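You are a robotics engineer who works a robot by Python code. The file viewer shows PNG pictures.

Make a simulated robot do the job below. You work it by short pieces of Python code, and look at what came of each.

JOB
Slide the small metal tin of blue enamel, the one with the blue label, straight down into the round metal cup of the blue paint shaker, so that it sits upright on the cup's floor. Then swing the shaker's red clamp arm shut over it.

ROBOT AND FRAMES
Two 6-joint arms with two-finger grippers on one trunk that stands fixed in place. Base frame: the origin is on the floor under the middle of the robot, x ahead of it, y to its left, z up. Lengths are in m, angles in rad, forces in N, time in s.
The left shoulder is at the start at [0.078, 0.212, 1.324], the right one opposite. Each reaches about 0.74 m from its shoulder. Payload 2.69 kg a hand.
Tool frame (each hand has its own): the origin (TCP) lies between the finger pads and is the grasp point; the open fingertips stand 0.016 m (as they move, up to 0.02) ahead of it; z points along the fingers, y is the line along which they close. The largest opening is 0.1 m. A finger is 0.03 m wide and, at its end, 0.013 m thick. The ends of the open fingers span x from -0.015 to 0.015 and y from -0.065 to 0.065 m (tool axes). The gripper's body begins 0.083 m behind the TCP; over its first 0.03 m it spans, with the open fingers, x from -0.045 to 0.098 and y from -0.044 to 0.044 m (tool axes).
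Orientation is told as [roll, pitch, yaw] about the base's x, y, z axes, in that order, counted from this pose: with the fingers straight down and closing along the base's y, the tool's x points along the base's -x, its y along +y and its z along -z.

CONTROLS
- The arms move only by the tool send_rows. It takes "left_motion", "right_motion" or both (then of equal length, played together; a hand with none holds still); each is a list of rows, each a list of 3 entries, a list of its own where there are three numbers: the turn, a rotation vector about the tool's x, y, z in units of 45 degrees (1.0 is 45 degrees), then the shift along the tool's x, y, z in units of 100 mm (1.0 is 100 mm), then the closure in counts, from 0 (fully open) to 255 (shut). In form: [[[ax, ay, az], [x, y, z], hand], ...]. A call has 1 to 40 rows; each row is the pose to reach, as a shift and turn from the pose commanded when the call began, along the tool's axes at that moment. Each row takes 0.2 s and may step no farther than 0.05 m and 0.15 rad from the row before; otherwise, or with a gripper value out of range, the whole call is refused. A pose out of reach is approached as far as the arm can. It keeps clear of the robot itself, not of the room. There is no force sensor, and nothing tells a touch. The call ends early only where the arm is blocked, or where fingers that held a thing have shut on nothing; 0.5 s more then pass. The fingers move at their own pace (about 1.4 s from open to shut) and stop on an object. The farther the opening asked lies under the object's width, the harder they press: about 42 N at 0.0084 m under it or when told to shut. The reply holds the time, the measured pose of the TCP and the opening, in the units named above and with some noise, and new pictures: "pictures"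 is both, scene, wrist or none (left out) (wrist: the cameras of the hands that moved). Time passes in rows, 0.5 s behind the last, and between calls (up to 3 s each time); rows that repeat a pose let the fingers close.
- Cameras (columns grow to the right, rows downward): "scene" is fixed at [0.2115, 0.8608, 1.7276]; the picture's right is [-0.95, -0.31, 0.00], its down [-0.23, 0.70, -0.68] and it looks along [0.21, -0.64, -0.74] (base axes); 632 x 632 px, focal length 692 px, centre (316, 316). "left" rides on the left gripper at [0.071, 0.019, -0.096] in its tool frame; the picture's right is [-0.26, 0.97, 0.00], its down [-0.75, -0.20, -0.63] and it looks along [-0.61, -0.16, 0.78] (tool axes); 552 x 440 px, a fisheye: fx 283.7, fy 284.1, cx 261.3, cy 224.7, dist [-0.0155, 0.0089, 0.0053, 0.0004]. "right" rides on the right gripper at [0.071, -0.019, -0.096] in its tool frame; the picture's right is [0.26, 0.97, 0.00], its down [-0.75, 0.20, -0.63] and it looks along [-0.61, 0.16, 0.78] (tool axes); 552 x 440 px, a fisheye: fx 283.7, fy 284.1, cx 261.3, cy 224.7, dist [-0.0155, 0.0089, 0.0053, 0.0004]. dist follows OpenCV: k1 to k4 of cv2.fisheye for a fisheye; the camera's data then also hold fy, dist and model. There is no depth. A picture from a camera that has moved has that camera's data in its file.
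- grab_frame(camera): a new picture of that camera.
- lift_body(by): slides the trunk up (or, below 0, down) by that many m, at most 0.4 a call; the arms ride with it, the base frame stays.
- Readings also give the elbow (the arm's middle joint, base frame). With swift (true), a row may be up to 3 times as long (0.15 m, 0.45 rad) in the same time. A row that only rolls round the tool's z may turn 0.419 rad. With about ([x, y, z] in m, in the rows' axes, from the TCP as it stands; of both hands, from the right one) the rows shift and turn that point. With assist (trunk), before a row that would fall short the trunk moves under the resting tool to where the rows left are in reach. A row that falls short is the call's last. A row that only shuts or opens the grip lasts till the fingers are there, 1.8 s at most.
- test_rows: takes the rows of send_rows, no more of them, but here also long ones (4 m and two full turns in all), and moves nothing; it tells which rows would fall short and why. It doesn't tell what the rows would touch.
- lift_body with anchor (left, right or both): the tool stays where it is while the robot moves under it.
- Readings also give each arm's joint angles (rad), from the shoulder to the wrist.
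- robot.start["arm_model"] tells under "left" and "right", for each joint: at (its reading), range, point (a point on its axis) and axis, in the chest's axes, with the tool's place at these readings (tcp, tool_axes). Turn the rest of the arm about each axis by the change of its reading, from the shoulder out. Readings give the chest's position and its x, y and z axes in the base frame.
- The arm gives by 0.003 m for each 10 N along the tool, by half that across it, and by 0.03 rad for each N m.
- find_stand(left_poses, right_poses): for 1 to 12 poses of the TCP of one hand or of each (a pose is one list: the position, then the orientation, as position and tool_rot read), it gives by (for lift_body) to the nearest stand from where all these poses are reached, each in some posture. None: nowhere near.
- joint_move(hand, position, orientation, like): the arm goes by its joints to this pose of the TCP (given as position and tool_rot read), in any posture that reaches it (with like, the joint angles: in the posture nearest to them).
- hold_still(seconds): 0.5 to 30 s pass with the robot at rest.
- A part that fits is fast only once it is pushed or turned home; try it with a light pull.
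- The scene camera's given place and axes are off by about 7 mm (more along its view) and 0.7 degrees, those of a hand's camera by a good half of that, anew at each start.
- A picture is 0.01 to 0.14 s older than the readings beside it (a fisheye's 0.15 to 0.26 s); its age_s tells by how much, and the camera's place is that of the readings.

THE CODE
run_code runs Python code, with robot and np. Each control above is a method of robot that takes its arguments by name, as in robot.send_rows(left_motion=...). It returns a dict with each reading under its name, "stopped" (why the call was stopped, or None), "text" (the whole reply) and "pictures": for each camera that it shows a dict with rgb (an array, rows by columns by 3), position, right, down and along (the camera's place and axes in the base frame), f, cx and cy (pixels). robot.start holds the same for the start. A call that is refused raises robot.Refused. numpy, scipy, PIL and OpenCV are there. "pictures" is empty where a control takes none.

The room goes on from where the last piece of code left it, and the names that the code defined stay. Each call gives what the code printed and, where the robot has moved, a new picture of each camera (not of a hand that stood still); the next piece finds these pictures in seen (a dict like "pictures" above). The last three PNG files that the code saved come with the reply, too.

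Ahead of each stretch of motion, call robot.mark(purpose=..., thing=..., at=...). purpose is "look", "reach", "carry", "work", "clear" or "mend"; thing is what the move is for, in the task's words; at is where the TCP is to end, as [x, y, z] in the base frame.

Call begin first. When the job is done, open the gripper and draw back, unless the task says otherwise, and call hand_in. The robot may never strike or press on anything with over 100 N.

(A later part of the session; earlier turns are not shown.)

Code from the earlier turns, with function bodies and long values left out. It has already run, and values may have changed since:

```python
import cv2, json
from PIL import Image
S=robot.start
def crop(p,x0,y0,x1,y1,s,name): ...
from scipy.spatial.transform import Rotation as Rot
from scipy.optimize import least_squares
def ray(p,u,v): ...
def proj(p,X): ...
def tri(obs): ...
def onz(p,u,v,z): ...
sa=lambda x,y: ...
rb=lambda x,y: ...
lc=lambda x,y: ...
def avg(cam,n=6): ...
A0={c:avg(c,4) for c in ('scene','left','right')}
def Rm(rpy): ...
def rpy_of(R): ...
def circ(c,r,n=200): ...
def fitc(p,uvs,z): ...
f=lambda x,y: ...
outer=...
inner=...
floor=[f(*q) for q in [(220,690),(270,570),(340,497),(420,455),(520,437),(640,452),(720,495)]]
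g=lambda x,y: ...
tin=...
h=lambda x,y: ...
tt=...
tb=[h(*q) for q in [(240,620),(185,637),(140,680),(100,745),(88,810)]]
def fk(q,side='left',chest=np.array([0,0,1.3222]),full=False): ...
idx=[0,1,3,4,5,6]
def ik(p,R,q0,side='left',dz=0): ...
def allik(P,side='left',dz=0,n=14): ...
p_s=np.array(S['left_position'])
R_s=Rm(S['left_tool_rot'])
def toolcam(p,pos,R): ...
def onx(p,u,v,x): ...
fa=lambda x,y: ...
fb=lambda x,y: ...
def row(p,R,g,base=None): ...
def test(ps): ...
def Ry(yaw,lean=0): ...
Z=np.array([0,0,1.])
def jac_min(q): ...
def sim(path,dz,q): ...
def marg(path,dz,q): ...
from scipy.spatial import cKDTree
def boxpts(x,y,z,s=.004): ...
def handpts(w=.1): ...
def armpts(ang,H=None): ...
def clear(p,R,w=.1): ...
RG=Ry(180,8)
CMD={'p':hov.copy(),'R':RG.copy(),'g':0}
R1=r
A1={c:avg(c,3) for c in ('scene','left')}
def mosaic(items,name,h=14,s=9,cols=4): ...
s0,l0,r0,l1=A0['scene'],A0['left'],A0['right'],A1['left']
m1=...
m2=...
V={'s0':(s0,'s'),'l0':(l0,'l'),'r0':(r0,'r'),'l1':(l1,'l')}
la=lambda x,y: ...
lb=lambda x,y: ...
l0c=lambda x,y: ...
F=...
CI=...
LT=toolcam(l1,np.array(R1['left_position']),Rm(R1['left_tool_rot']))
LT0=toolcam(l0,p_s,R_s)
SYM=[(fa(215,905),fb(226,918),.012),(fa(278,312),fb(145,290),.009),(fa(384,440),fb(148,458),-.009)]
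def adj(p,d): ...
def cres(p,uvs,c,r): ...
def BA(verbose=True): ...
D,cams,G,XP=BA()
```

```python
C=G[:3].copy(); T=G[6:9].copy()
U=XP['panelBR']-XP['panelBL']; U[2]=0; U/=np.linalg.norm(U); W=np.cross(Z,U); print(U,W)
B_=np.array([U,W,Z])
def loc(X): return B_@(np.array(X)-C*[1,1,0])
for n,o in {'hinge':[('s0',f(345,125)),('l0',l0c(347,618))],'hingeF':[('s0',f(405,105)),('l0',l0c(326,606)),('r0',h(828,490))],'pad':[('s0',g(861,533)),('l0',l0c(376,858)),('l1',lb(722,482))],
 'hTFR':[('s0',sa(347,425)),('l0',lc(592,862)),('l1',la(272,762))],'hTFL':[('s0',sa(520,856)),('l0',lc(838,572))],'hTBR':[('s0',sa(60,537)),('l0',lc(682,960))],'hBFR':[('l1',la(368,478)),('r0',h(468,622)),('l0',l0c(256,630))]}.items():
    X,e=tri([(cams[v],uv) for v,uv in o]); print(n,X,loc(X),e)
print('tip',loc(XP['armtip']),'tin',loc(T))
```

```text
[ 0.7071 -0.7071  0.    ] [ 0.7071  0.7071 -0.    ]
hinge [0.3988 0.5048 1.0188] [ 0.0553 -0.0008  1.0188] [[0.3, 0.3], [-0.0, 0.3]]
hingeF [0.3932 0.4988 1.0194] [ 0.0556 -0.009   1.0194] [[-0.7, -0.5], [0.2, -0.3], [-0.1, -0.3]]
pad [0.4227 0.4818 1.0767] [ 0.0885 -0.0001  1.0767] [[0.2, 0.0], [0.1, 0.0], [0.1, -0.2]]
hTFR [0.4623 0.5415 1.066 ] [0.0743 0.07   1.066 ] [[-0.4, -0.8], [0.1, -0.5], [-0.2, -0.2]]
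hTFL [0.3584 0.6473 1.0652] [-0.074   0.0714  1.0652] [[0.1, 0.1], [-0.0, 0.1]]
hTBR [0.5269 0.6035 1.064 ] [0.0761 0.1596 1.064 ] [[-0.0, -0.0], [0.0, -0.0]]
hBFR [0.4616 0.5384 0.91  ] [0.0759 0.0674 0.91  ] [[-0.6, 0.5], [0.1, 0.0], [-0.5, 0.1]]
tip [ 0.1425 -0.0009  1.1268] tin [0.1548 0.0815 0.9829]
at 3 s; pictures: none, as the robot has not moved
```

```python
H=C*[1,1,0]+.0555*U+1.0188*Z
HOUS=C*[1,1,0]+boxpts((-.079,.079),(.065,.163),(.905,1.068))@B_
tA=cKDTree(armpts(np.radians(51.1),H)); tH=cKDTree(HOUS)
q=np.array(R1['left_joint angles'])
for z in (1.15,1.1,1.06,1.03,1.0,.981):
    p=np.r_[T[:2],z]; q,e=ik(p,RG,q); _,_,J=fk(q,full=True)
    ax=(J[5]-J[4]); a6=np.cross(RG[:,2],ax)
    # forearm axis: from J4 to the point beside the wrist
    qq=q.copy(); qq[4]+=np.pi; Jb=fk(qq,full=True)[2]; e_=(J[5]+Jb[5])/2
    fo=np.linspace(J[4],e_,30)
    print(z,q[idx],round(e,4),np.round(clear(p,RG),3),'forearm axis dist',round(tA.query(fo)[0].min(),3),round(tH.query(fo)[0].min(),3),e_)
r=test([(np.r_[T[:2],z],RG,0) for z in(1.12,1.04,.98)])
```

```text
1.15 [ 0.971   1.026   0.6733 -2.4147  1.783  -0.4682] 0.0 [0.045 0.064] forearm axis dist 0.203 0.259 [0.4735 0.5434 1.3494]
1.1 [ 0.8803  0.9832  0.6597 -2.3956  1.6748 -0.472 ] 0.0 [0.043 0.023] forearm axis dist 0.172 0.222 [0.4733 0.5433 1.2994]
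1.06 [ 0.834   0.9416  0.6077 -2.3985  1.5755 -0.4949] 0.0 [0.024 0.02 ] forearm axis dist 0.144 0.188 [0.4722 0.5427 1.2593]
1.03 [ 0.8173  0.907   0.5373 -2.4079  1.4903 -0.526 ] 0.0 [0.019 0.02 ] forearm axis dist 0.123 0.16 [0.4706 0.5418 1.229 ]
1.0 [ 0.8232  0.8699  0.424  -2.4215  1.3884 -0.575 ] 0.0 [0.017 0.02 ] forearm axis dist 0.103 0.131 [0.4683 0.5404 1.1987]
0.981 [ 0.8496  0.8452  0.3063 -2.4323  1.3046 -0.625 ] 0.0 [0.016 0.019] forearm axis dist 0.092 0.111 [0.4659 0.5388 1.1794]
every row is in reach
at 3 s; pictures: scene
```

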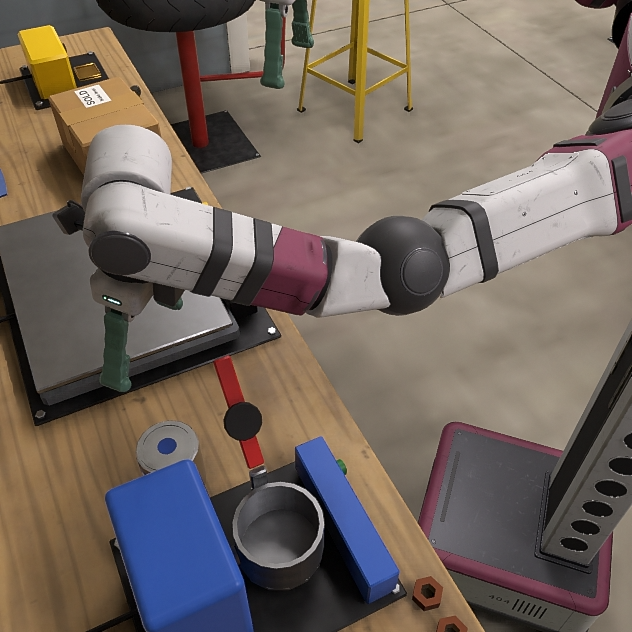

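```python
from scipy.spatial.transform import Slerp
def ease(n): 
    s=np.arange(1,n+1)/n; return s*s*(3-2*s)
def send(ps,**k):
    global CMD
    r=robot.send_rows(left_motion=[row(p,R,g) for p,R,g in ps],**k)
    print(r['text']); 
    CMD={'p':np.array(ps[-1][0],float),'R':ps[-1][1].copy(),'g':ps[-1][2]}
    print('stopped',r['stopped'],'err',np.array(r['left_position'])-CMD['p'],Rot.from_matrix(Rm(r['left_tool_rot'])@CMD['R'].T).as_rotvec())
    return r
def line(p,R,g,n,frm=None):
    b=frm or (CMD['p'],CMD['R'],CMD['g']); sl=Slerp([0,1],Rot.from_matrix([b[1],R]))
    return [(b[0]+(np.array(p)-b[0])*s,sl(s).as_matrix(),g) for s in ease(n)]
robot.mark(purpose='reach',thing='small metal tin of blue enamel',at=[.5274,.4926,.982])
R2=send(line([.5274,.4922,1.035],RG,0,8))
A2={c:avg(c,3) for c in ('scene','left')}
crop(A2['left'],130,90,430,440,3.5,'a.png')
```

```text
time: 5.1
left_position: [0.5279, 0.4927, 1.036]
left_tool_rot: [0.003, 0.141, -3.138]
left_gripper_width: 0.0998
left_joint angles: [0.819, 0.913, 0.0, 0.55, -2.405, 1.503, -0.518]
left_elbow: [0.2715, 0.4103, 1.2432]
right_position: [0.5246, 0.0537, 1.2824]
right_tool_rot: [0.001, 0.0, 0.001]
right_gripper_width: 0.0997
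right_joint angles: [1.861, -0.005, 0.0, 0.237, -2.737, 1.962, -2.665]
right_elbow: [0.3436, -0.0912, 1.4212]
left joints allow a turn about the tool's z of: [2.443, -3.491]
trunk travel left (down, up): [-0.88, 0.06]
chest position: [0.0004, 0.0008, 1.3227]
chest axes: [[1.0, 0.0, -0.0002], [0.0, 1.0, -0.0002], [0.0002, 0.0002, 1.0]]
stopped None err [0.0005 0.0005 0.001 ] [-0.003  -0.0014  0.0032]
at 5 s; pictures: scene, left, a.png
```

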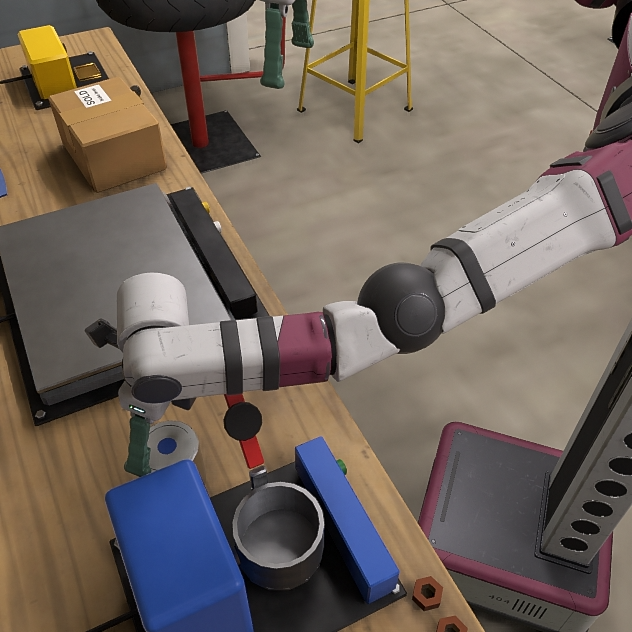

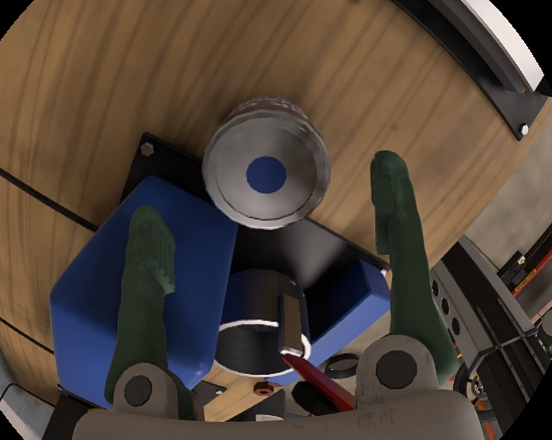

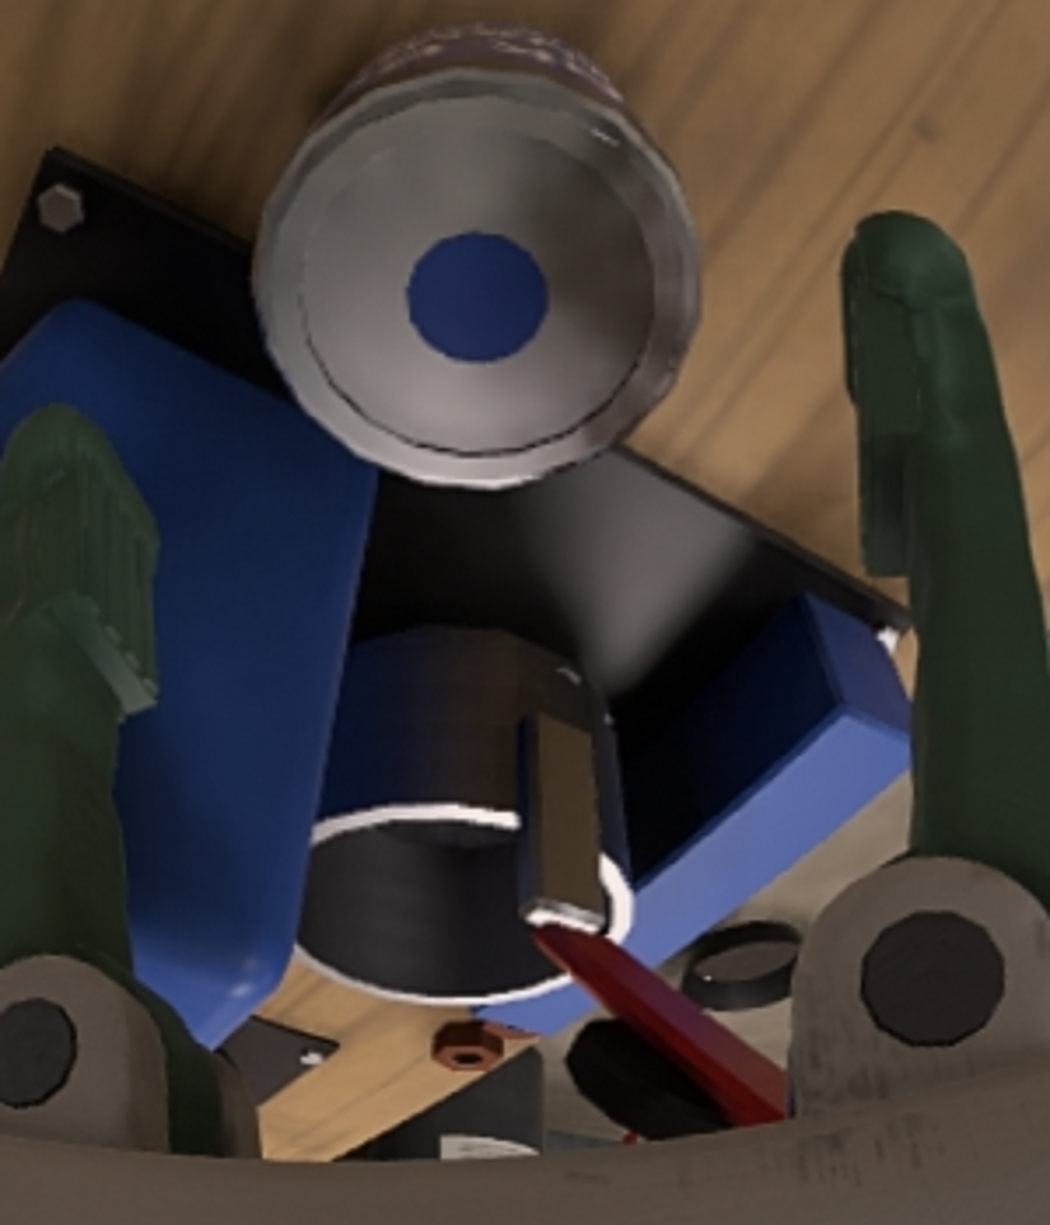

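```python
l2=A2['left']; V['l2']=(l2,'l')
k=lambda x,y:(130+x/3.5-.5,90+y/3.5-.5)
F['tindot']['l2']=k(477.5,296.5)
F['panelBR']['l2']=k(843,708)
F['nut2']['l2']=k(468,1057)
F['boltBR']={'l1':la(74,246),'l2':k(59,209)}
F['knot2']={'l1':la(870,168),'l2':k(922,130),'s0':g(700,481)}
F['sbolt']['l2']=(524.3,129.0)
CI['tin_t']['l2']=[k(*q) for q in [(251,290),(268,200),(310,133),(380,88),(470,67),(570,84),(645,135),(690,205),(703,290),(682,370),(620,443),(560,474),(480,490),(390,472),(310,420),(268,355)]]
CI['cup_o']['l2']=[k(*q) for q in [(320,823),(380,807),(450,803),(510,812),(634,900),(540,993),(450,1006),(370,995),(310,966)]]
CI['cup_i']['l2']=[k(*q) for q in [(320,840),(380,823),(450,819),(510,828),(615,900),(540,983),(450,997),(370,985),(310,954)]]
D,cams,G,XP=BA()
```

```text
sbolt [0.5012 0.214  0.9058] [[0.5, -0.0], [0.0, 0.3], [0.2, 0.0], [0.1, -0.1], [-0.2, -0.1]]
scorner [0.5497 0.2496 0.9454] [[0.0, -0.5], [-0.1, 0.0], [-0.2, 0.1], [-0.6, 0.3]]
nut1 [0.1794 0.5363 0.9113] [[0.1, 0.0], [-0.0, 0.2]]
nut2 [0.1436 0.573  0.9137] [[0.9, 0.0], [-0.4, 0.9], [14.2, -7.4]]
knot [0.302  0.3743 0.8949] [[-0.0, -0.0], [0.0, -0.1], [0.0, -0.0]]
sc2 [0.7594 0.4528 0.94  ] [[-0.1, -0.1], [0.0, -0.3]]
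sc3 [1.0266 0.1836 0.9449] [[-0.1, -0.3], [0.3, 0.4]]
sc4 [ 0.8197 -0.0212  0.9456] [[-0.0, 0.1], [-0.1, 0.2], [0.0, -0.1]]
tindot [0.529  0.4934 0.9818] [[0.0, 0.0], [-0.0, 0.0], [0.2, -0.0], [-0.1, 0.0]]
panelBR [0.3837 0.4286 0.955 ] [[-0.6, 0.2], [0.1, -0.5], [0.0, -0.0], [0.0, -0.1], [0.2, 0.1]]
panelFR [0.3567 0.4019 0.9552] [[0.5, 0.2], [0.0, 1.1], [0.3, -0.1]]
panelBL [0.2435 0.5689 0.9556] [[0.3, -0.3], [0.1, -0.2], [-0.8, -0.4]]
plateFR [0.3565 0.3881 0.8987] [[-0.1, -0.0], [-0.2, 0.2], [-0.2, 0.2]]
armtip [0.461  0.4434 1.125 ] [[0.1, 0.1], [0.1, 0.1], [0.0, -0.0]]
boltBR [0.5538 0.599  0.9077] [[-0.2, -0.2], [0.1, 0.1]]
knot2 [0.5182 0.3794 0.897 ] [[-0.1, 0.2], [0.4, -0.1], [-0.2, 0.4]]
cup_o s0 [ 0.1 -0.1 -0.1 -0.1  0.3 -0.1  0.3 -0.   0.2  0.1 -0.3]
cup_o l1 [-0.6  0.1  0.3 -0.1 -0.3 -0.  -0.9 -1.  -1.1 -0.7 -0.5 -0.2 -0.2 -0.2]
cup_o r0 [ 0.3  0.8 -0.  -0.1  0.4  0.5  0.3]
cup_o l0 [ 0.2  0.9  0.7  0.1  0.1  0.4  0.1 -0. ]
cup_o l2 [ 0.3  0.1 -0.3 -0.   0.   0.6  0.1 -0.1  0.8]
cup_i s0 [-0.3 -0.  -1.2 -0.4 -0.1 -0.4 -0.3 -0.1 -0.4 -0.9]
cup_i l1 [-0.   0.5  0.5  0.7  0.4  0.4  0.5 -0.   0.5  0.6  0.6  0.5  0.4  0.1]
cup_i l2 [-0.4  0.1 -0.1 -0.  -0.9  0.5  0.3 -0.   0.2]
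cup_f s0 [ 0.2  0.1 -0.1  0.1  0.4 -0.  -0.1]
cup_f l1 [ 0.1 -0.7 -0.7 -0.2  0.2  0.9]
tin_t s0 [ 0.7  0.5 -0.2 -0.3  0.   0.6  0.   0.2  0.4  0.2]
tin_t r0 [-0.5  0.5  0.2 -0.2 -0.1  0.3  0.5 -0.1 -0.5 -0.6]
tin_t l1 [-0.2  0.6  0.  -0.5 -0.   0.7  0.3  0.9  0.4  0.   0.2  0.1]
tin_t l2 [-0.4  0.3 -0.4  0.3  0.1 -0.5 -0.4 -0.2  0.2 -0.  -0.1  0.2 -0.5 -0.3 -0.5 -0.1]
tin_b r0 [-0.2 -0.1  0.3  0.  -0.1]
[ 0.012  -0.0317 -0.0751] [ 0.012   0.0327 -0.0751]
[ 0.009  -0.0445 -0.0194] [ 0.009   0.0436 -0.019 ]
[-0.009  -0.0425 -0.0203] [-0.009   0.0429 -0.0224]
{'s': array([ 0.0036,  0.0009, -0.0065, -0.0115, -0.0087, -0.0099]), 'l': array([-0.0012, -0.0024, -0.0012, -0.0041, -0.0025,  0.0037]), 'r': array([-0.0008,  0.0033,  0.0032, -0.0041,  0.001 ,  0.0025])}
G [0.3606 0.5459 0.9864 0.0524 0.0465 0.9273 0.5289 0.4935 0.9802 0.039  0.8995]
sd [0.0008 0.0006 0.003  0.0002 0.0002 0.0031 0.0008 0.0006 0.003  0.0002 0.0034]
at 5 s; pictures: none, as the robot has not moved
```

```python
F['nut2'].pop('l2')
def overlay(p,cam,pts,box,s,name,col=(255,255,0),gam=.8):
    x0,y0,x1,y1=box
    im=np.array(Image.fromarray(p['rgb']).crop(box).resize((int((x1-x0)*s),int((y1-y0)*s)),Image.BICUBIC))
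    im=(255*(im/255.)**gam).astype(np.uint8)
    for u,v in proj(cam,pts): cv2.circle(im,(int(round((u+.5-x0)*s)),int(round((v+.5-y0)*s))),1,col,-1)
    if name: Image.fromarray(im).save(name)
    return im
def tipbox(sg): 
    P=[]
    for y in(.052,.065):
        P+= [[x,sg*y,.016] for x in np.linspace(-.015,.015,15)]
        for x in(-.015,.015): P+=[[x,sg*y,z] for z in np.linspace(0,.016,8)]
    return np.array(P)
ims=[]
for A,r,sg in((A0,S,1),(A1,R1,-1),(A2,R2,-1)):
    X=tipbox(sg)@Rm(r['left_tool_rot']).T+r['left_position']; c=proj(cams['s0'],X).mean(0).astype(int)
    ims.append(overlay(A['scene'],cams['s0'],X,(c[0]-25,c[1]-30,c[0]+25,c[1]+20),8,None))
Image.fromarray(np.hstack(ims)).save('a.png')
ims=[]
for d in (np.zeros(6),D['l']):
    ims.append(np.hstack([overlay(l0,adj(LT,d),tipbox(-1),(115,190,195,270),7,None),overlay(l1,adj(LT,d),tipbox(1),(350,135,430,215),7,None)]))
Image.fromarray(np.vstack(ims)).save('b.png')
```

```text
at 5 s; pictures: a.png, b.png
```

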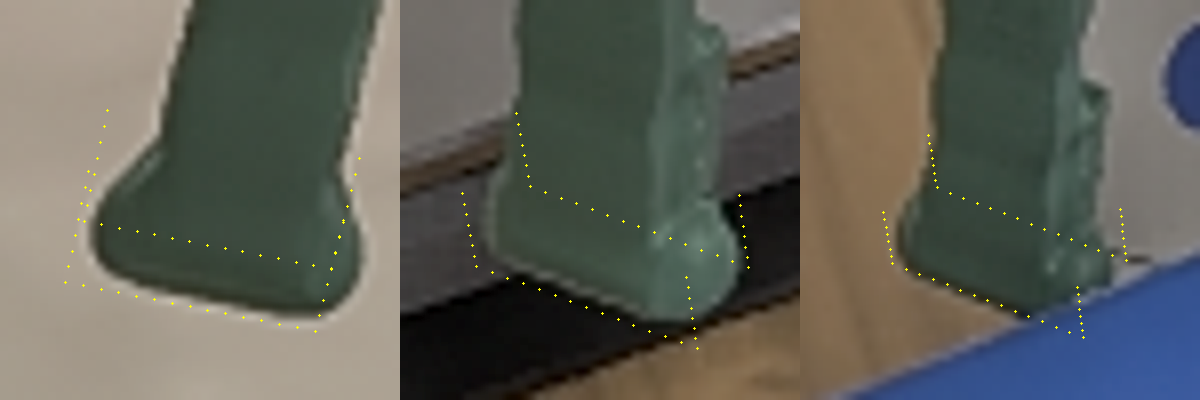

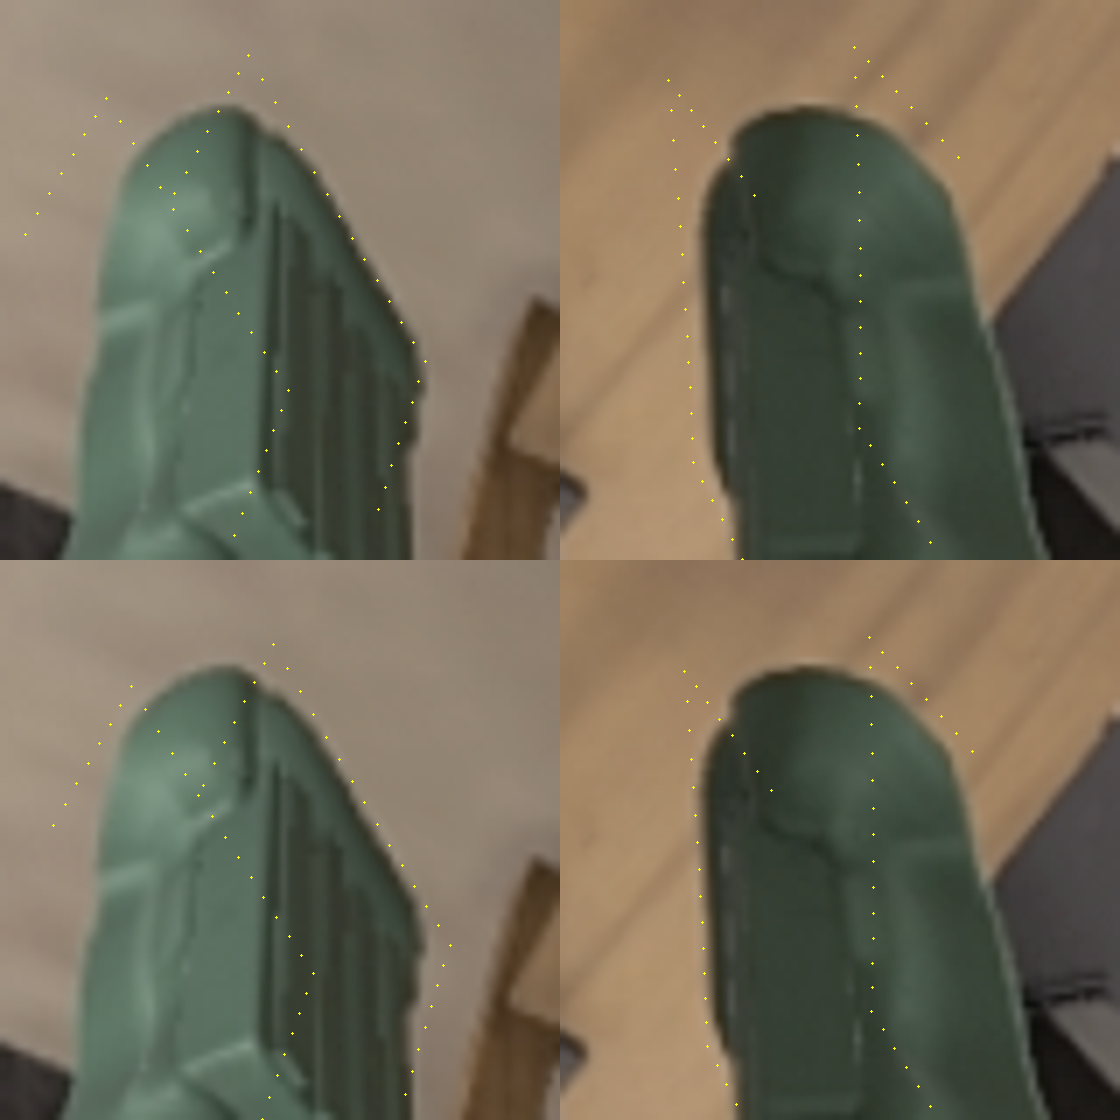

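```python
C=G[:3].copy(); T=G[6:9].copy()
pg=np.array([.5284,.4930,.979])
robot.mark(purpose='reach',thing='small metal tin of blue enamel',at=pg.tolist())
R3=send(line(pg,RG,0,6)+[(pg,RG,90)])
A3={c:avg(c,3) for c in ('scene','left')}
crop(A3['left'],110,100,430,400,3.5,'a.png')
```

```text
time: 7.9
left_position: [0.5281, 0.4935, 0.978]
left_tool_rot: [0.003, 0.141, -3.138]
left_gripper_width: 0.0807
left_joint angles: [0.866, 0.841, 0.0, 0.262, -2.433, 1.281, -0.644]
left_elbow: [0.2859, 0.3943, 1.241]
right_position: [0.5246, 0.0536, 1.2824]
right_tool_rot: [0.001, 0.0, 0.001]
right_gripper_width: 0.0997
right_joint angles: [1.861, -0.005, 0.0, 0.237, -2.737, 1.963, -2.665]
right_elbow: [0.3436, -0.0912, 1.4212]
left joints allow a turn about the tool's z of: [2.269, -3.665]
trunk travel left (down, up): [-0.88, 0.06]
chest position: [0.0004, 0.0007, 1.3227]
chest axes: [[1.0, -0.0001, -0.0003], [0.0001, 1.0, -0.0002], [0.0003, 0.0002, 1.0]]
stopped None err [-0.0003  0.0005 -0.001 ] [-0.003  -0.0014  0.0032]
at 8 s; pictures: scene, left, a.png
```

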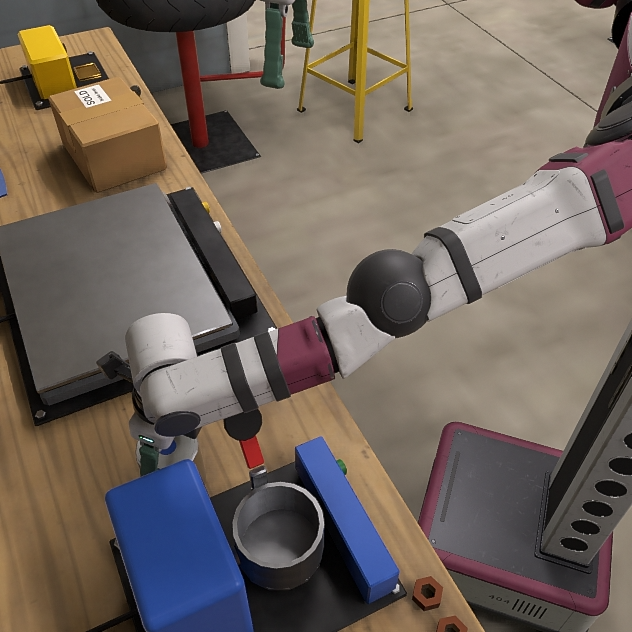

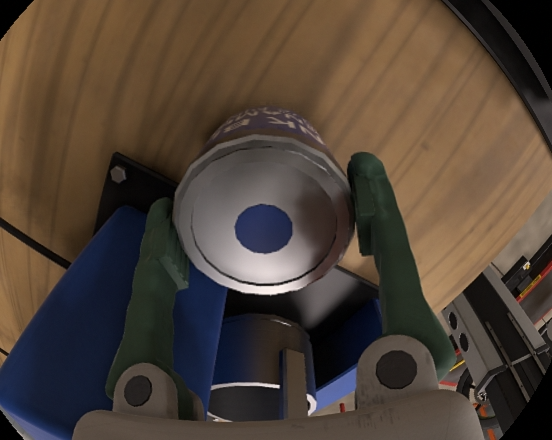

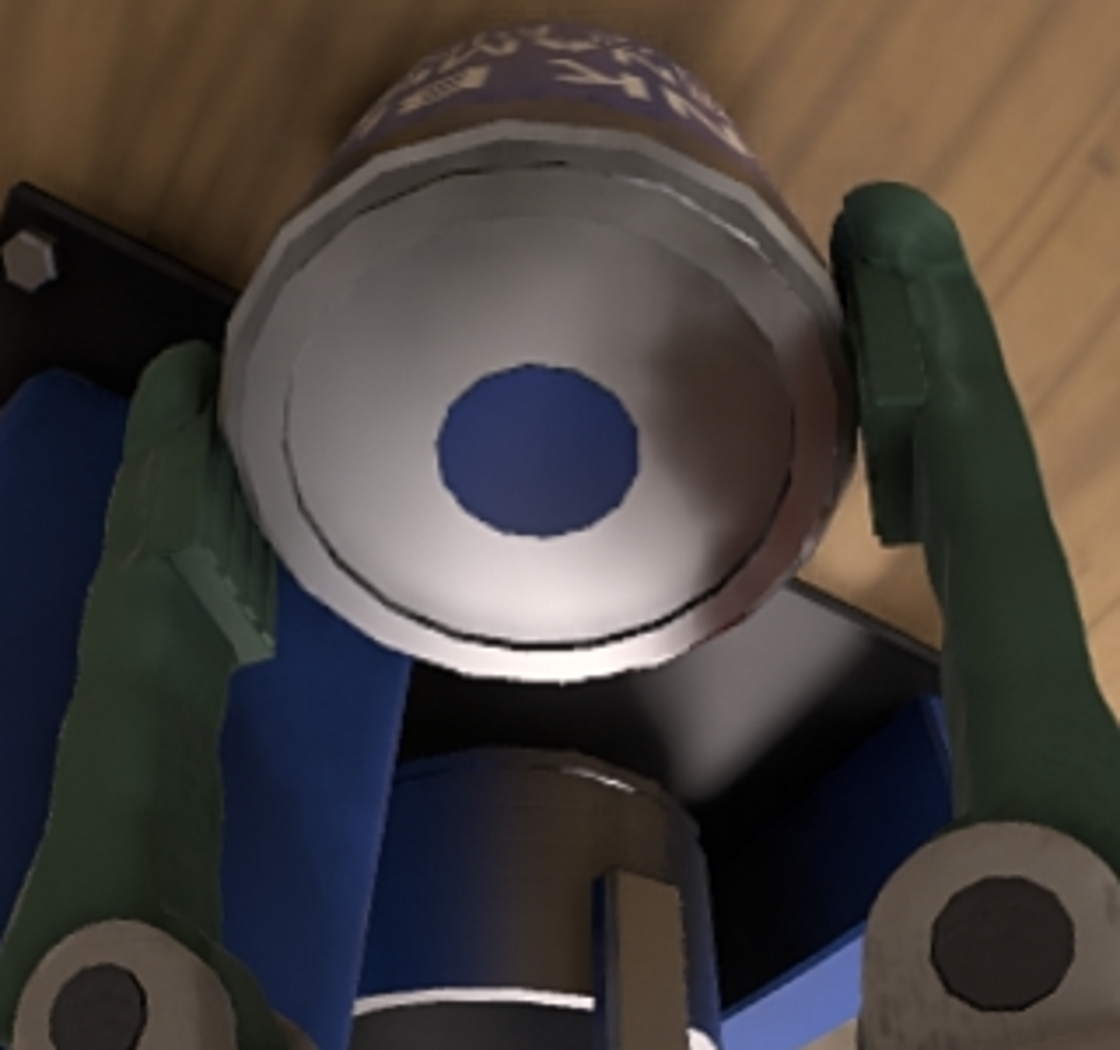

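```python
robot.mark(purpose='carry',thing='small metal tin of blue enamel',at=[float(C[0]),float(C[1]),1.008])
R4=send(line(pg+[0,0,.04],RG,90,5))
A4={c:avg(c,3) for c in ('scene','left')}
crop(A4['left'],110,100,430,400,3.5,'a.png')
def dot(p,u,v,h=45):
    im=p['rgb'][v-h:v+h,u-h:u+h].astype(float); m=(im[...,2]>im[...,0]*1.35+8).astype(np.uint8)
    n,l,st,ce=cv2.connectedComponentsWithStats(m); i=l[h,h]; return ce[i]+[u-h,v-h],st[i,4]
print(dot(A3['left'],263,228),dot(A4['left'],263,228))
```

```text
time: 9.9
left_position: [0.5296, 0.4932, 1.0182]
left_tool_rot: [0.003, 0.14, -3.138]
left_gripper_width: 0.0807
left_joint angles: [0.824, 0.89, 0.0, 0.485, -2.416, 1.445, -0.548]
left_elbow: [0.2797, 0.4033, 1.2427]
right_position: [0.5239, 0.0542, 1.2811]
right_tool_rot: [0.001, 0.0, 0.001]
right_gripper_width: 0.0997
right_joint angles: [1.861, -0.005, 0.0, 0.237, -2.737, 1.963, -2.665]
right_elbow: [0.3436, -0.0912, 1.4212]
left joints allow a turn about the tool's z of: [2.443, -3.491]
trunk travel left (down, up): [-0.88, 0.06]
chest position: [0.0016, 0.0003, 1.3226]
chest axes: [[1.0, 0.0, -0.0008], [0.0, 1.0, -0.0008], [0.0008, 0.0008, 1.0]]
stopped None err [ 0.0012  0.0002 -0.0008] [-0.003  -0.0004  0.0032]
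(array([263.3286, 228.181 ]), np.int32(2094)) (array([262.7965, 227.8334]), np.int32(2029))
at 10 s; pictures: scene, left, a.png
```

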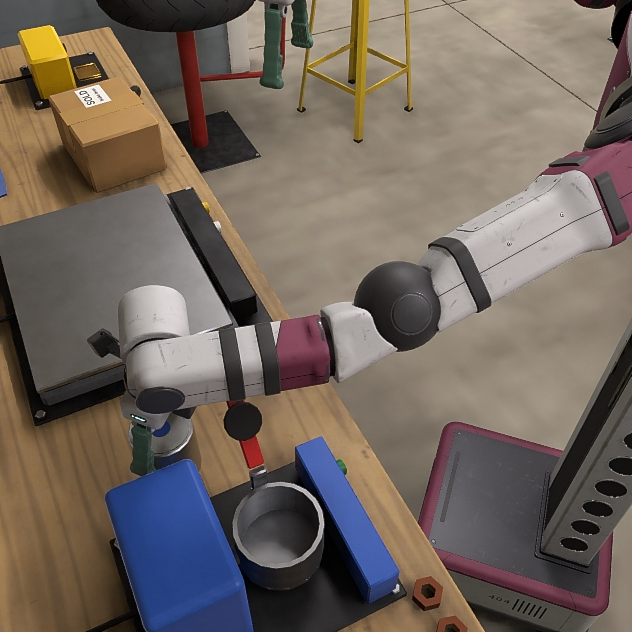

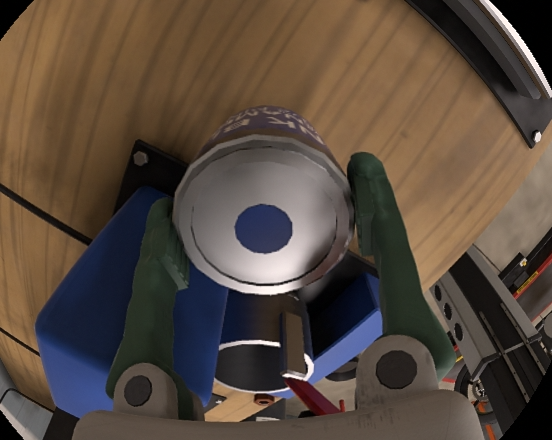

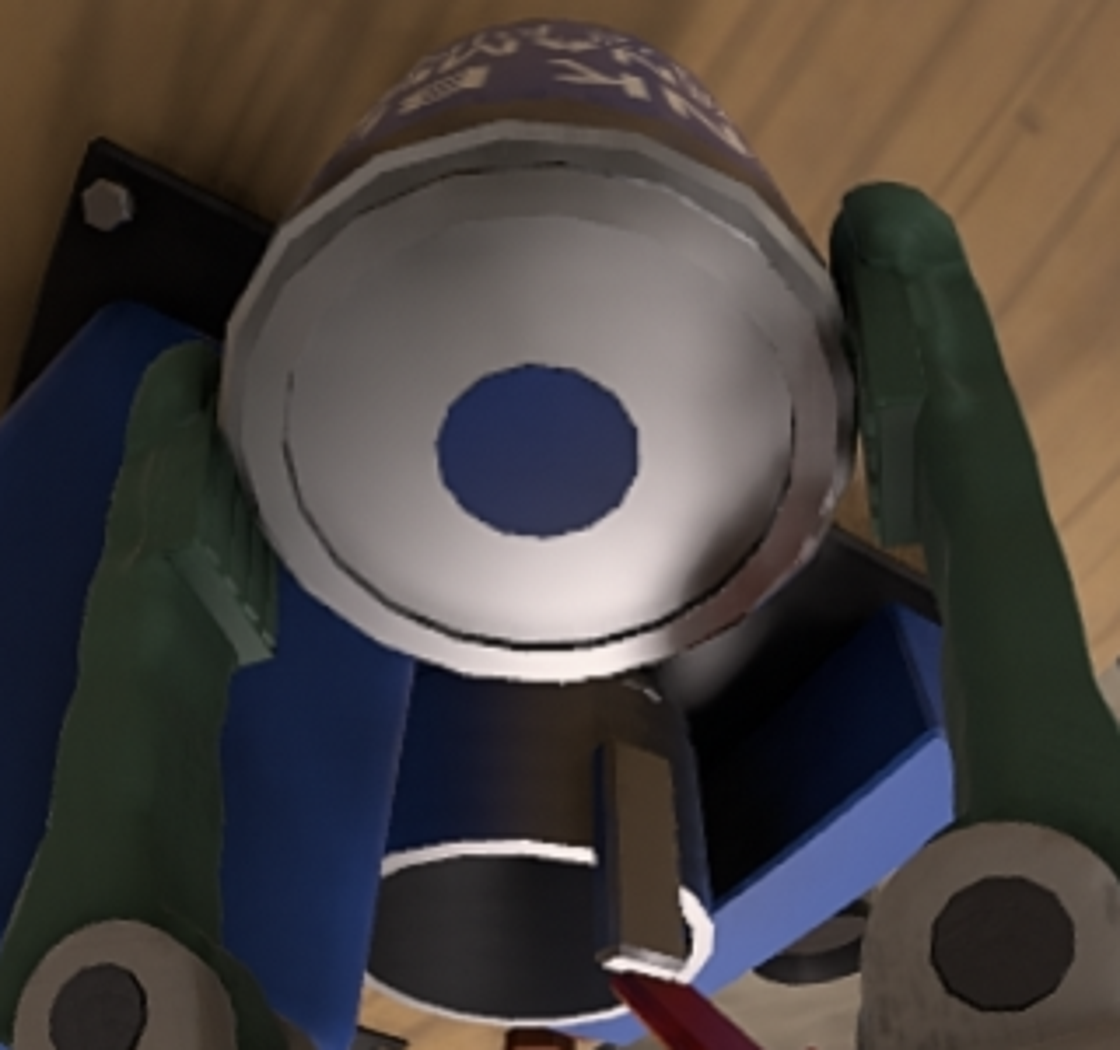

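```python
from scipy.interpolate import CubicSpline, PchipInterpolator
H=C*[1,1,0]+.0555*U+1.02*Z
HOUS=C*[1,1,0]+boxpts((-.080,.080),(.065,.165),(.905,1.067))@B_
tA=cKDTree(np.vstack([armpts(np.radians(51.1),H),C*[1,1,0]+boxpts((.051,.06),(-.009,.009),(.95,1.03))@B_])); tH=cKDTree(HOUS)
TIN=np.vstack([circ([0,0,z],.039,60) for z in np.linspace(-.082,.004,20)]+[circ([0,0,-.082],r_,40) for r_ in(.01,.02,.03)])
def spline(wps,n):
    wps=np.array(wps); d=np.r_[0,np.cumsum(np.linalg.norm(np.diff(wps,axis=0),axis=1))]
    cs=PchipInterpolator(d/d[-1],wps)
    t=np.arange(n+1)/n; v=np.minimum(1,np.minimum(t[:-1]+.5/n,1-t[:-1]-.5/n)/.2); s=np.cumsum(v)/v.sum()
    return cs(s),s
lt=adj(LT,D['l'])
l4=adj(A4['left'],D['l']); print('tin dot rel TCP',onz(l4,263.2,228.2,R4['left_position'][2]+.0038)-R4['left_position'])
pc=np.array([C[0]-.0015,C[1]-.0003,1.09])
wps=[CMD['p'],[.5284,.493,1.10],[.518,.500,1.155],[.485,.520,1.184],[.44,.538,1.189],[.395,.5456,1.182],[.364,.5456,1.155],[pc[0],pc[1],1.125],pc]
PP,ss=spline(wps,21)
q=np.array(R4['left_joint angles'])
for p in PP:
    q,e=ik(p,RG,q); print(p,q[idx],round(e,4),np.round(jac_min(q)[0],3),np.round(clear(p,RG,.081),3),round(tA.query(TIN+p)[0].min(),3),round(tH.query(TIN+p)[0].min(),3))
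r=test([(p,RG,90) for p in PP]+[(np.r_[pc[:2],1.008],RG,90)])
```

```text
tin dot rel TCP [-0.0004  0.0021  0.0038]
[0.5284 0.493  1.0218] [ 0.825   0.8955  0.4957 -2.4156  1.4588 -0.5438] 0.0 0.036 [0.018 0.027] 0.066 0.037
[0.5284 0.493  1.0301] [ 0.8258  0.9056  0.5225 -2.4122  1.4853 -0.5321] 0.0 0.038 [0.019 0.027] 0.061 0.037
[0.5284 0.493  1.0439] [ 0.8308  0.9218  0.56   -2.4074  1.5265 -0.5158] 0.0 0.04 [0.02  0.027] 0.054 0.037
[0.5284 0.493  1.0631] [ 0.8442  0.9434  0.6003 -2.4025  1.5795 -0.498 ] 0.0 0.043 [0.025 0.027] 0.048 0.037
[0.5284 0.493  1.086 ] [ 0.8685  0.9676  0.6339 -2.4001  1.6376 -0.4833] 0.0 0.045 [0.038 0.027] 0.041 0.037
[0.5281 0.4932 1.109 ] [ 0.8996  0.9909  0.6559 -2.4008  1.6921 -0.4744] 0.0 0.046 [0.044 0.034] 0.036 0.037
[0.5245 0.4957 1.1331] [ 0.9269  1.0217  0.6801 -2.3949  1.749  -0.4699] 0.0 0.047 [0.039 0.051] 0.033 0.032
[0.5184 0.4997 1.1539] [ 0.9453  1.0551  0.7027 -2.3831  1.7985 -0.4696] 0.0 0.048 [0.036 0.068] 0.031 0.026
[0.5063 0.5076 1.1712] [ 0.9374  1.1019  0.7395 -2.3482  1.8427 -0.4703] 0.0 0.05 [0.032 0.083] 0.028 0.025
[0.4879 0.5185 1.1832] [ 0.8939  1.1637  0.7935 -2.2813  1.8758 -0.4669] 0.0 0.052 [0.033 0.095] 0.023 0.034
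[0.4682 0.528  1.187 ] [ 0.8201  1.225   0.8555 -2.1931  1.885  -0.4536] 0.0 0.053 [0.04  0.099] 0.022 0.038
[0.4461 0.5364 1.1889] [ 0.7234  1.2954  0.9243 -2.082   1.8776 -0.4321] 0.0 0.054 [0.049 0.101] 0.023 0.04
[0.4234 0.5418 1.1879] [ 0.6013  1.3714  1.0006 -1.9506  1.8449 -0.4   ] 0.0 0.052 [0.058 0.1  ] 0.027 0.039
[0.4007 0.5454 1.1836] [ 0.4492  1.4557  1.0782 -1.8009  1.7765 -0.3667] 0.0 0.048 [0.069 0.096] 0.033 0.035
[0.3799 0.5456 1.1741] [ 0.2634  1.5448  1.1605 -1.6404  1.663  -0.3344] 0.0 0.041 [0.075 0.088] 0.038 0.028
[0.3644 0.5456 1.1562] [ 0.0795  1.611   1.2242 -1.5135  1.5239 -0.3231] 0.0 0.034 [0.069 0.073] 0.037 0.025
[0.3597 0.5456 1.1341] [ 0.0138  1.5942  1.2474 -1.5087  1.4583 -0.3213] 0.0 0.036 [0.056 0.052] 0.025 0.027
[0.3591 0.5456 1.1147] [ 0.0062  1.5488  1.2501 -1.5494  1.4371 -0.3218] 0.0 0.041 [0.044 0.034] 0.013 0.027
[0.3591 0.5456 1.101 ] [ 0.0064  1.5133  1.2477 -1.5828  1.426  -0.3242] 0.0 0.045 [0.037 0.022] 0.013 0.027
[0.3591 0.5456 1.0928] [ 0.007   1.4918  1.245  -1.603   1.4196 -0.3265] 0.0 0.047 [0.034 0.017] 0.013 0.027
[0.3591 0.5456 1.09  ] [ 0.0072  1.4845  1.2439 -1.6098  1.4175 -0.3274] 0.0 0.048 [0.033 0.015] 0.013 0.027
every row is in reach
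at 10 s; pictures: scene
```

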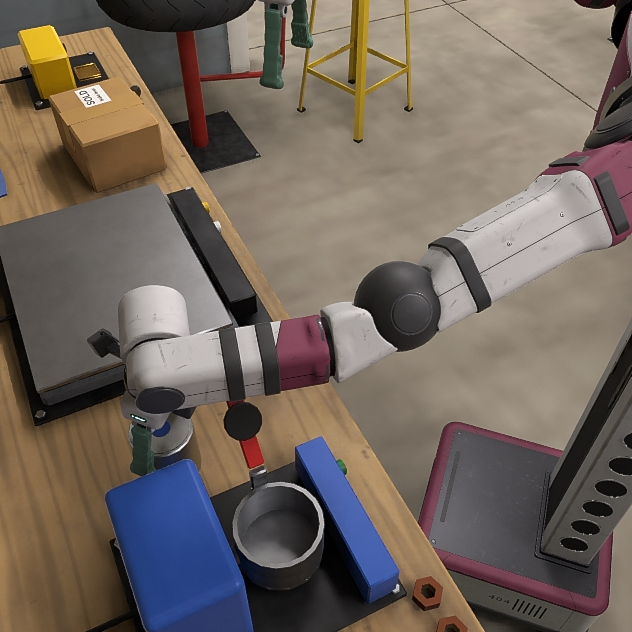

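```python
R5=send([(p,RG,90) for p in PP])
A5={c:avg(c,3) for c in ('scene','left')}
l5=adj(A5['left'],D['l'])
p5=np.array(R5['left_position'])
pts5=np.vstack([circ(C,G[3],90),circ(C,G[4],90),circ(p5+[0,0,.002],.039,60),circ(p5+[0,0,-.080],.0385,60)])
overlay(A5['left'],l5,pts5,(130,60,410,340),4,'a.png')
overlay(A5['scene'],cams['s0'],pts5,(200,420,360,600),6,'b.png');
```

```text
time: 14.4
left_position: [0.3593, 0.5467, 1.0896]
left_tool_rot: [0.003, 0.141, -3.138]
left_gripper_width: 0.0807
left_joint angles: [-0.002, 1.489, 0.0, 1.248, -1.6, 1.41, -0.325]
left_elbow: [0.0981, 0.4983, 1.2994]
right_position: [0.5236, 0.0542, 1.2812]
right_tool_rot: [0.001, 0.0, 0.001]
right_gripper_width: 0.0997
right_joint angles: [1.861, -0.005, 0.0, 0.236, -2.737, 1.962, -2.665]
right_elbow: [0.3436, -0.0912, 1.4212]
left joints allow a turn about the tool's z of: [2.618, -3.316]
trunk travel left (down, up): [-0.88, 0.06]
chest position: [0.0013, 0.0003, 1.3226]
chest axes: [[1.0, -0.0001, -0.0006], [0.0001, 1.0, -0.0008], [0.0006, 0.0008, 1.0]]
stopped None err [ 0.0002  0.0011 -0.0004] [-0.003  -0.0014  0.0032]
at 14 s; pictures: scene, left, a.png, b.png
```

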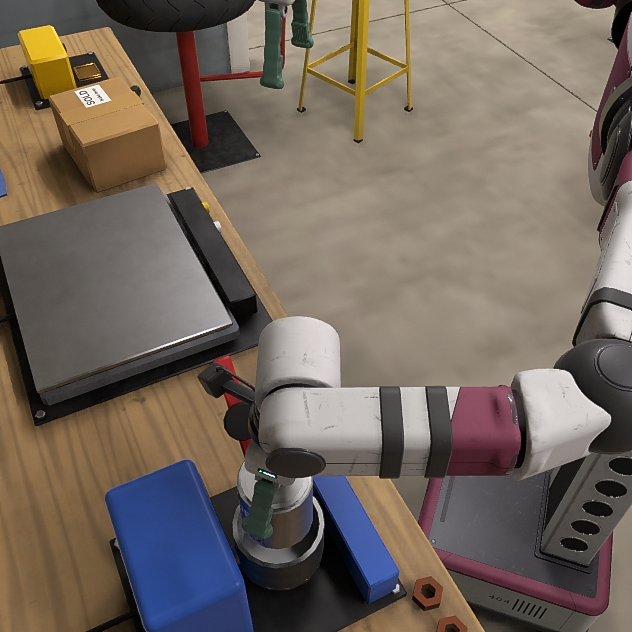

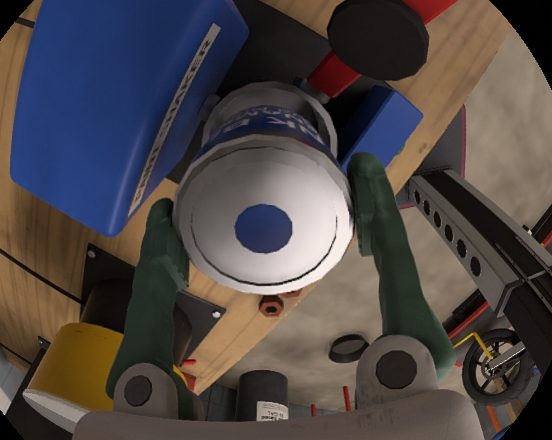

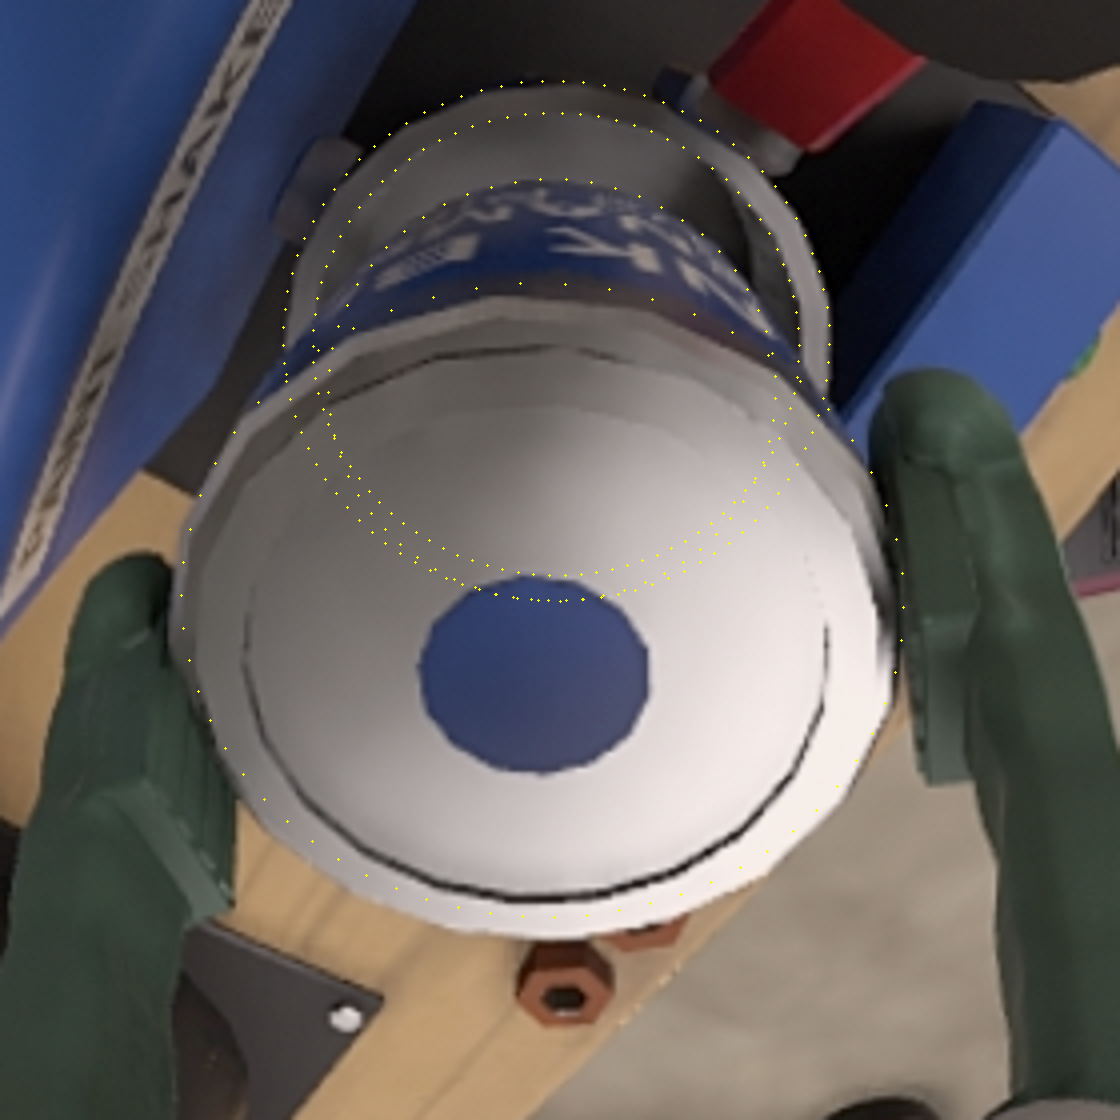

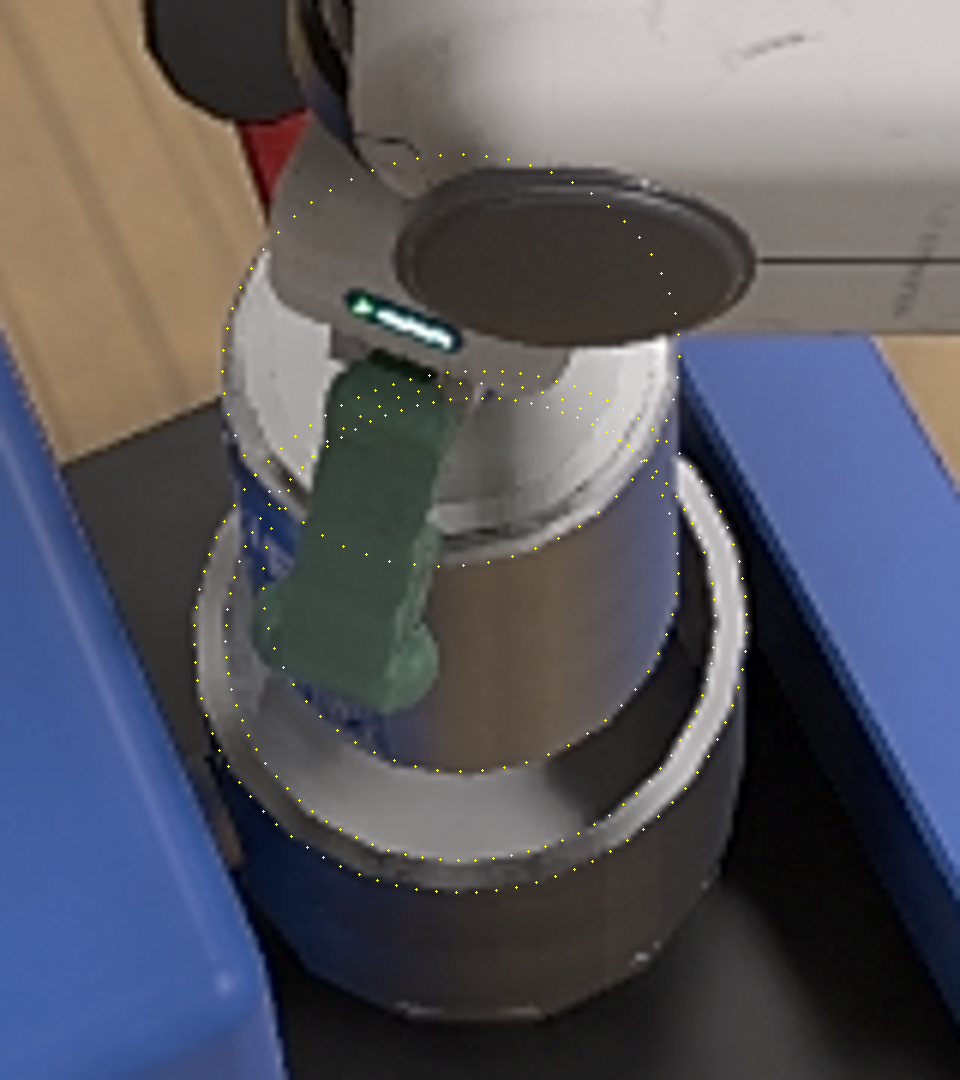

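```python
pin=np.array([pc[0]+.001,pc[1]-.0012,1.0070])
robot.mark(purpose='carry',thing='small metal tin of blue enamel',at=pin.tolist())
rows=line(pin,RG,90,11)
rows=[(np.r_[pin[:2],p[2]],R,g_) for p,R,g_ in rows]
R6=send(rows)
A6={c:avg(c,3) for c in ('scene','left')}
l6=adj(A6['left'],D['l'])
p6=np.array(R6['left_position'])
pts6=np.vstack([circ(C,G[3],90),circ(C,G[4],90),circ(p6+[0,0,.002],.039,60)])
overlay(A6['left'],l6,pts6,(130,60,410,340),4,'a.png')
overlay(A6['scene'],cams['s0'],pts6,(200,420,360,600),6,'b.png');
print(dot(A5['left'],263,228),dot(A6['left'],263,228))
```

```text
time: 16.9
left_position: [0.3601, 0.5441, 1.0094]
left_tool_rot: [-0.001, 0.144, -3.141]
left_gripper_width: 0.0807
left_joint angles: [0.028, 1.271, 0.0, 1.169, -1.805, 1.347, -0.384]
left_elbow: [0.1014, 0.4878, 1.238]
right_position: [0.524, 0.0533, 1.2838]
right_tool_rot: [0.001, 0.0, 0.001]
right_gripper_width: 0.0997
right_joint angles: [1.861, -0.005, 0.0, 0.237, -2.737, 1.962, -2.665]
right_elbow: [0.3436, -0.0912, 1.4212]
left joints allow a turn about the tool's z of: [2.618, -3.316]
trunk travel left (down, up): [-0.88, 0.06]
chest position: [-0.0007, -0.0003, 1.323]
chest axes: [[1.0, 0.0001, 0.0001], [-0.0001, 1.0, -0.0003], [-0.0001, 0.0003, 1.0]]
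stopped None err [-0.     -0.0003  0.0024] [ 0.001  -0.0044  0.0007]
(array([262.8353, 227.8886]), np.int32(2082)) (array([261.966 , 227.1433]), np.int32(1968))
at 17 s; pictures: scene, left, a.png, b.png
```

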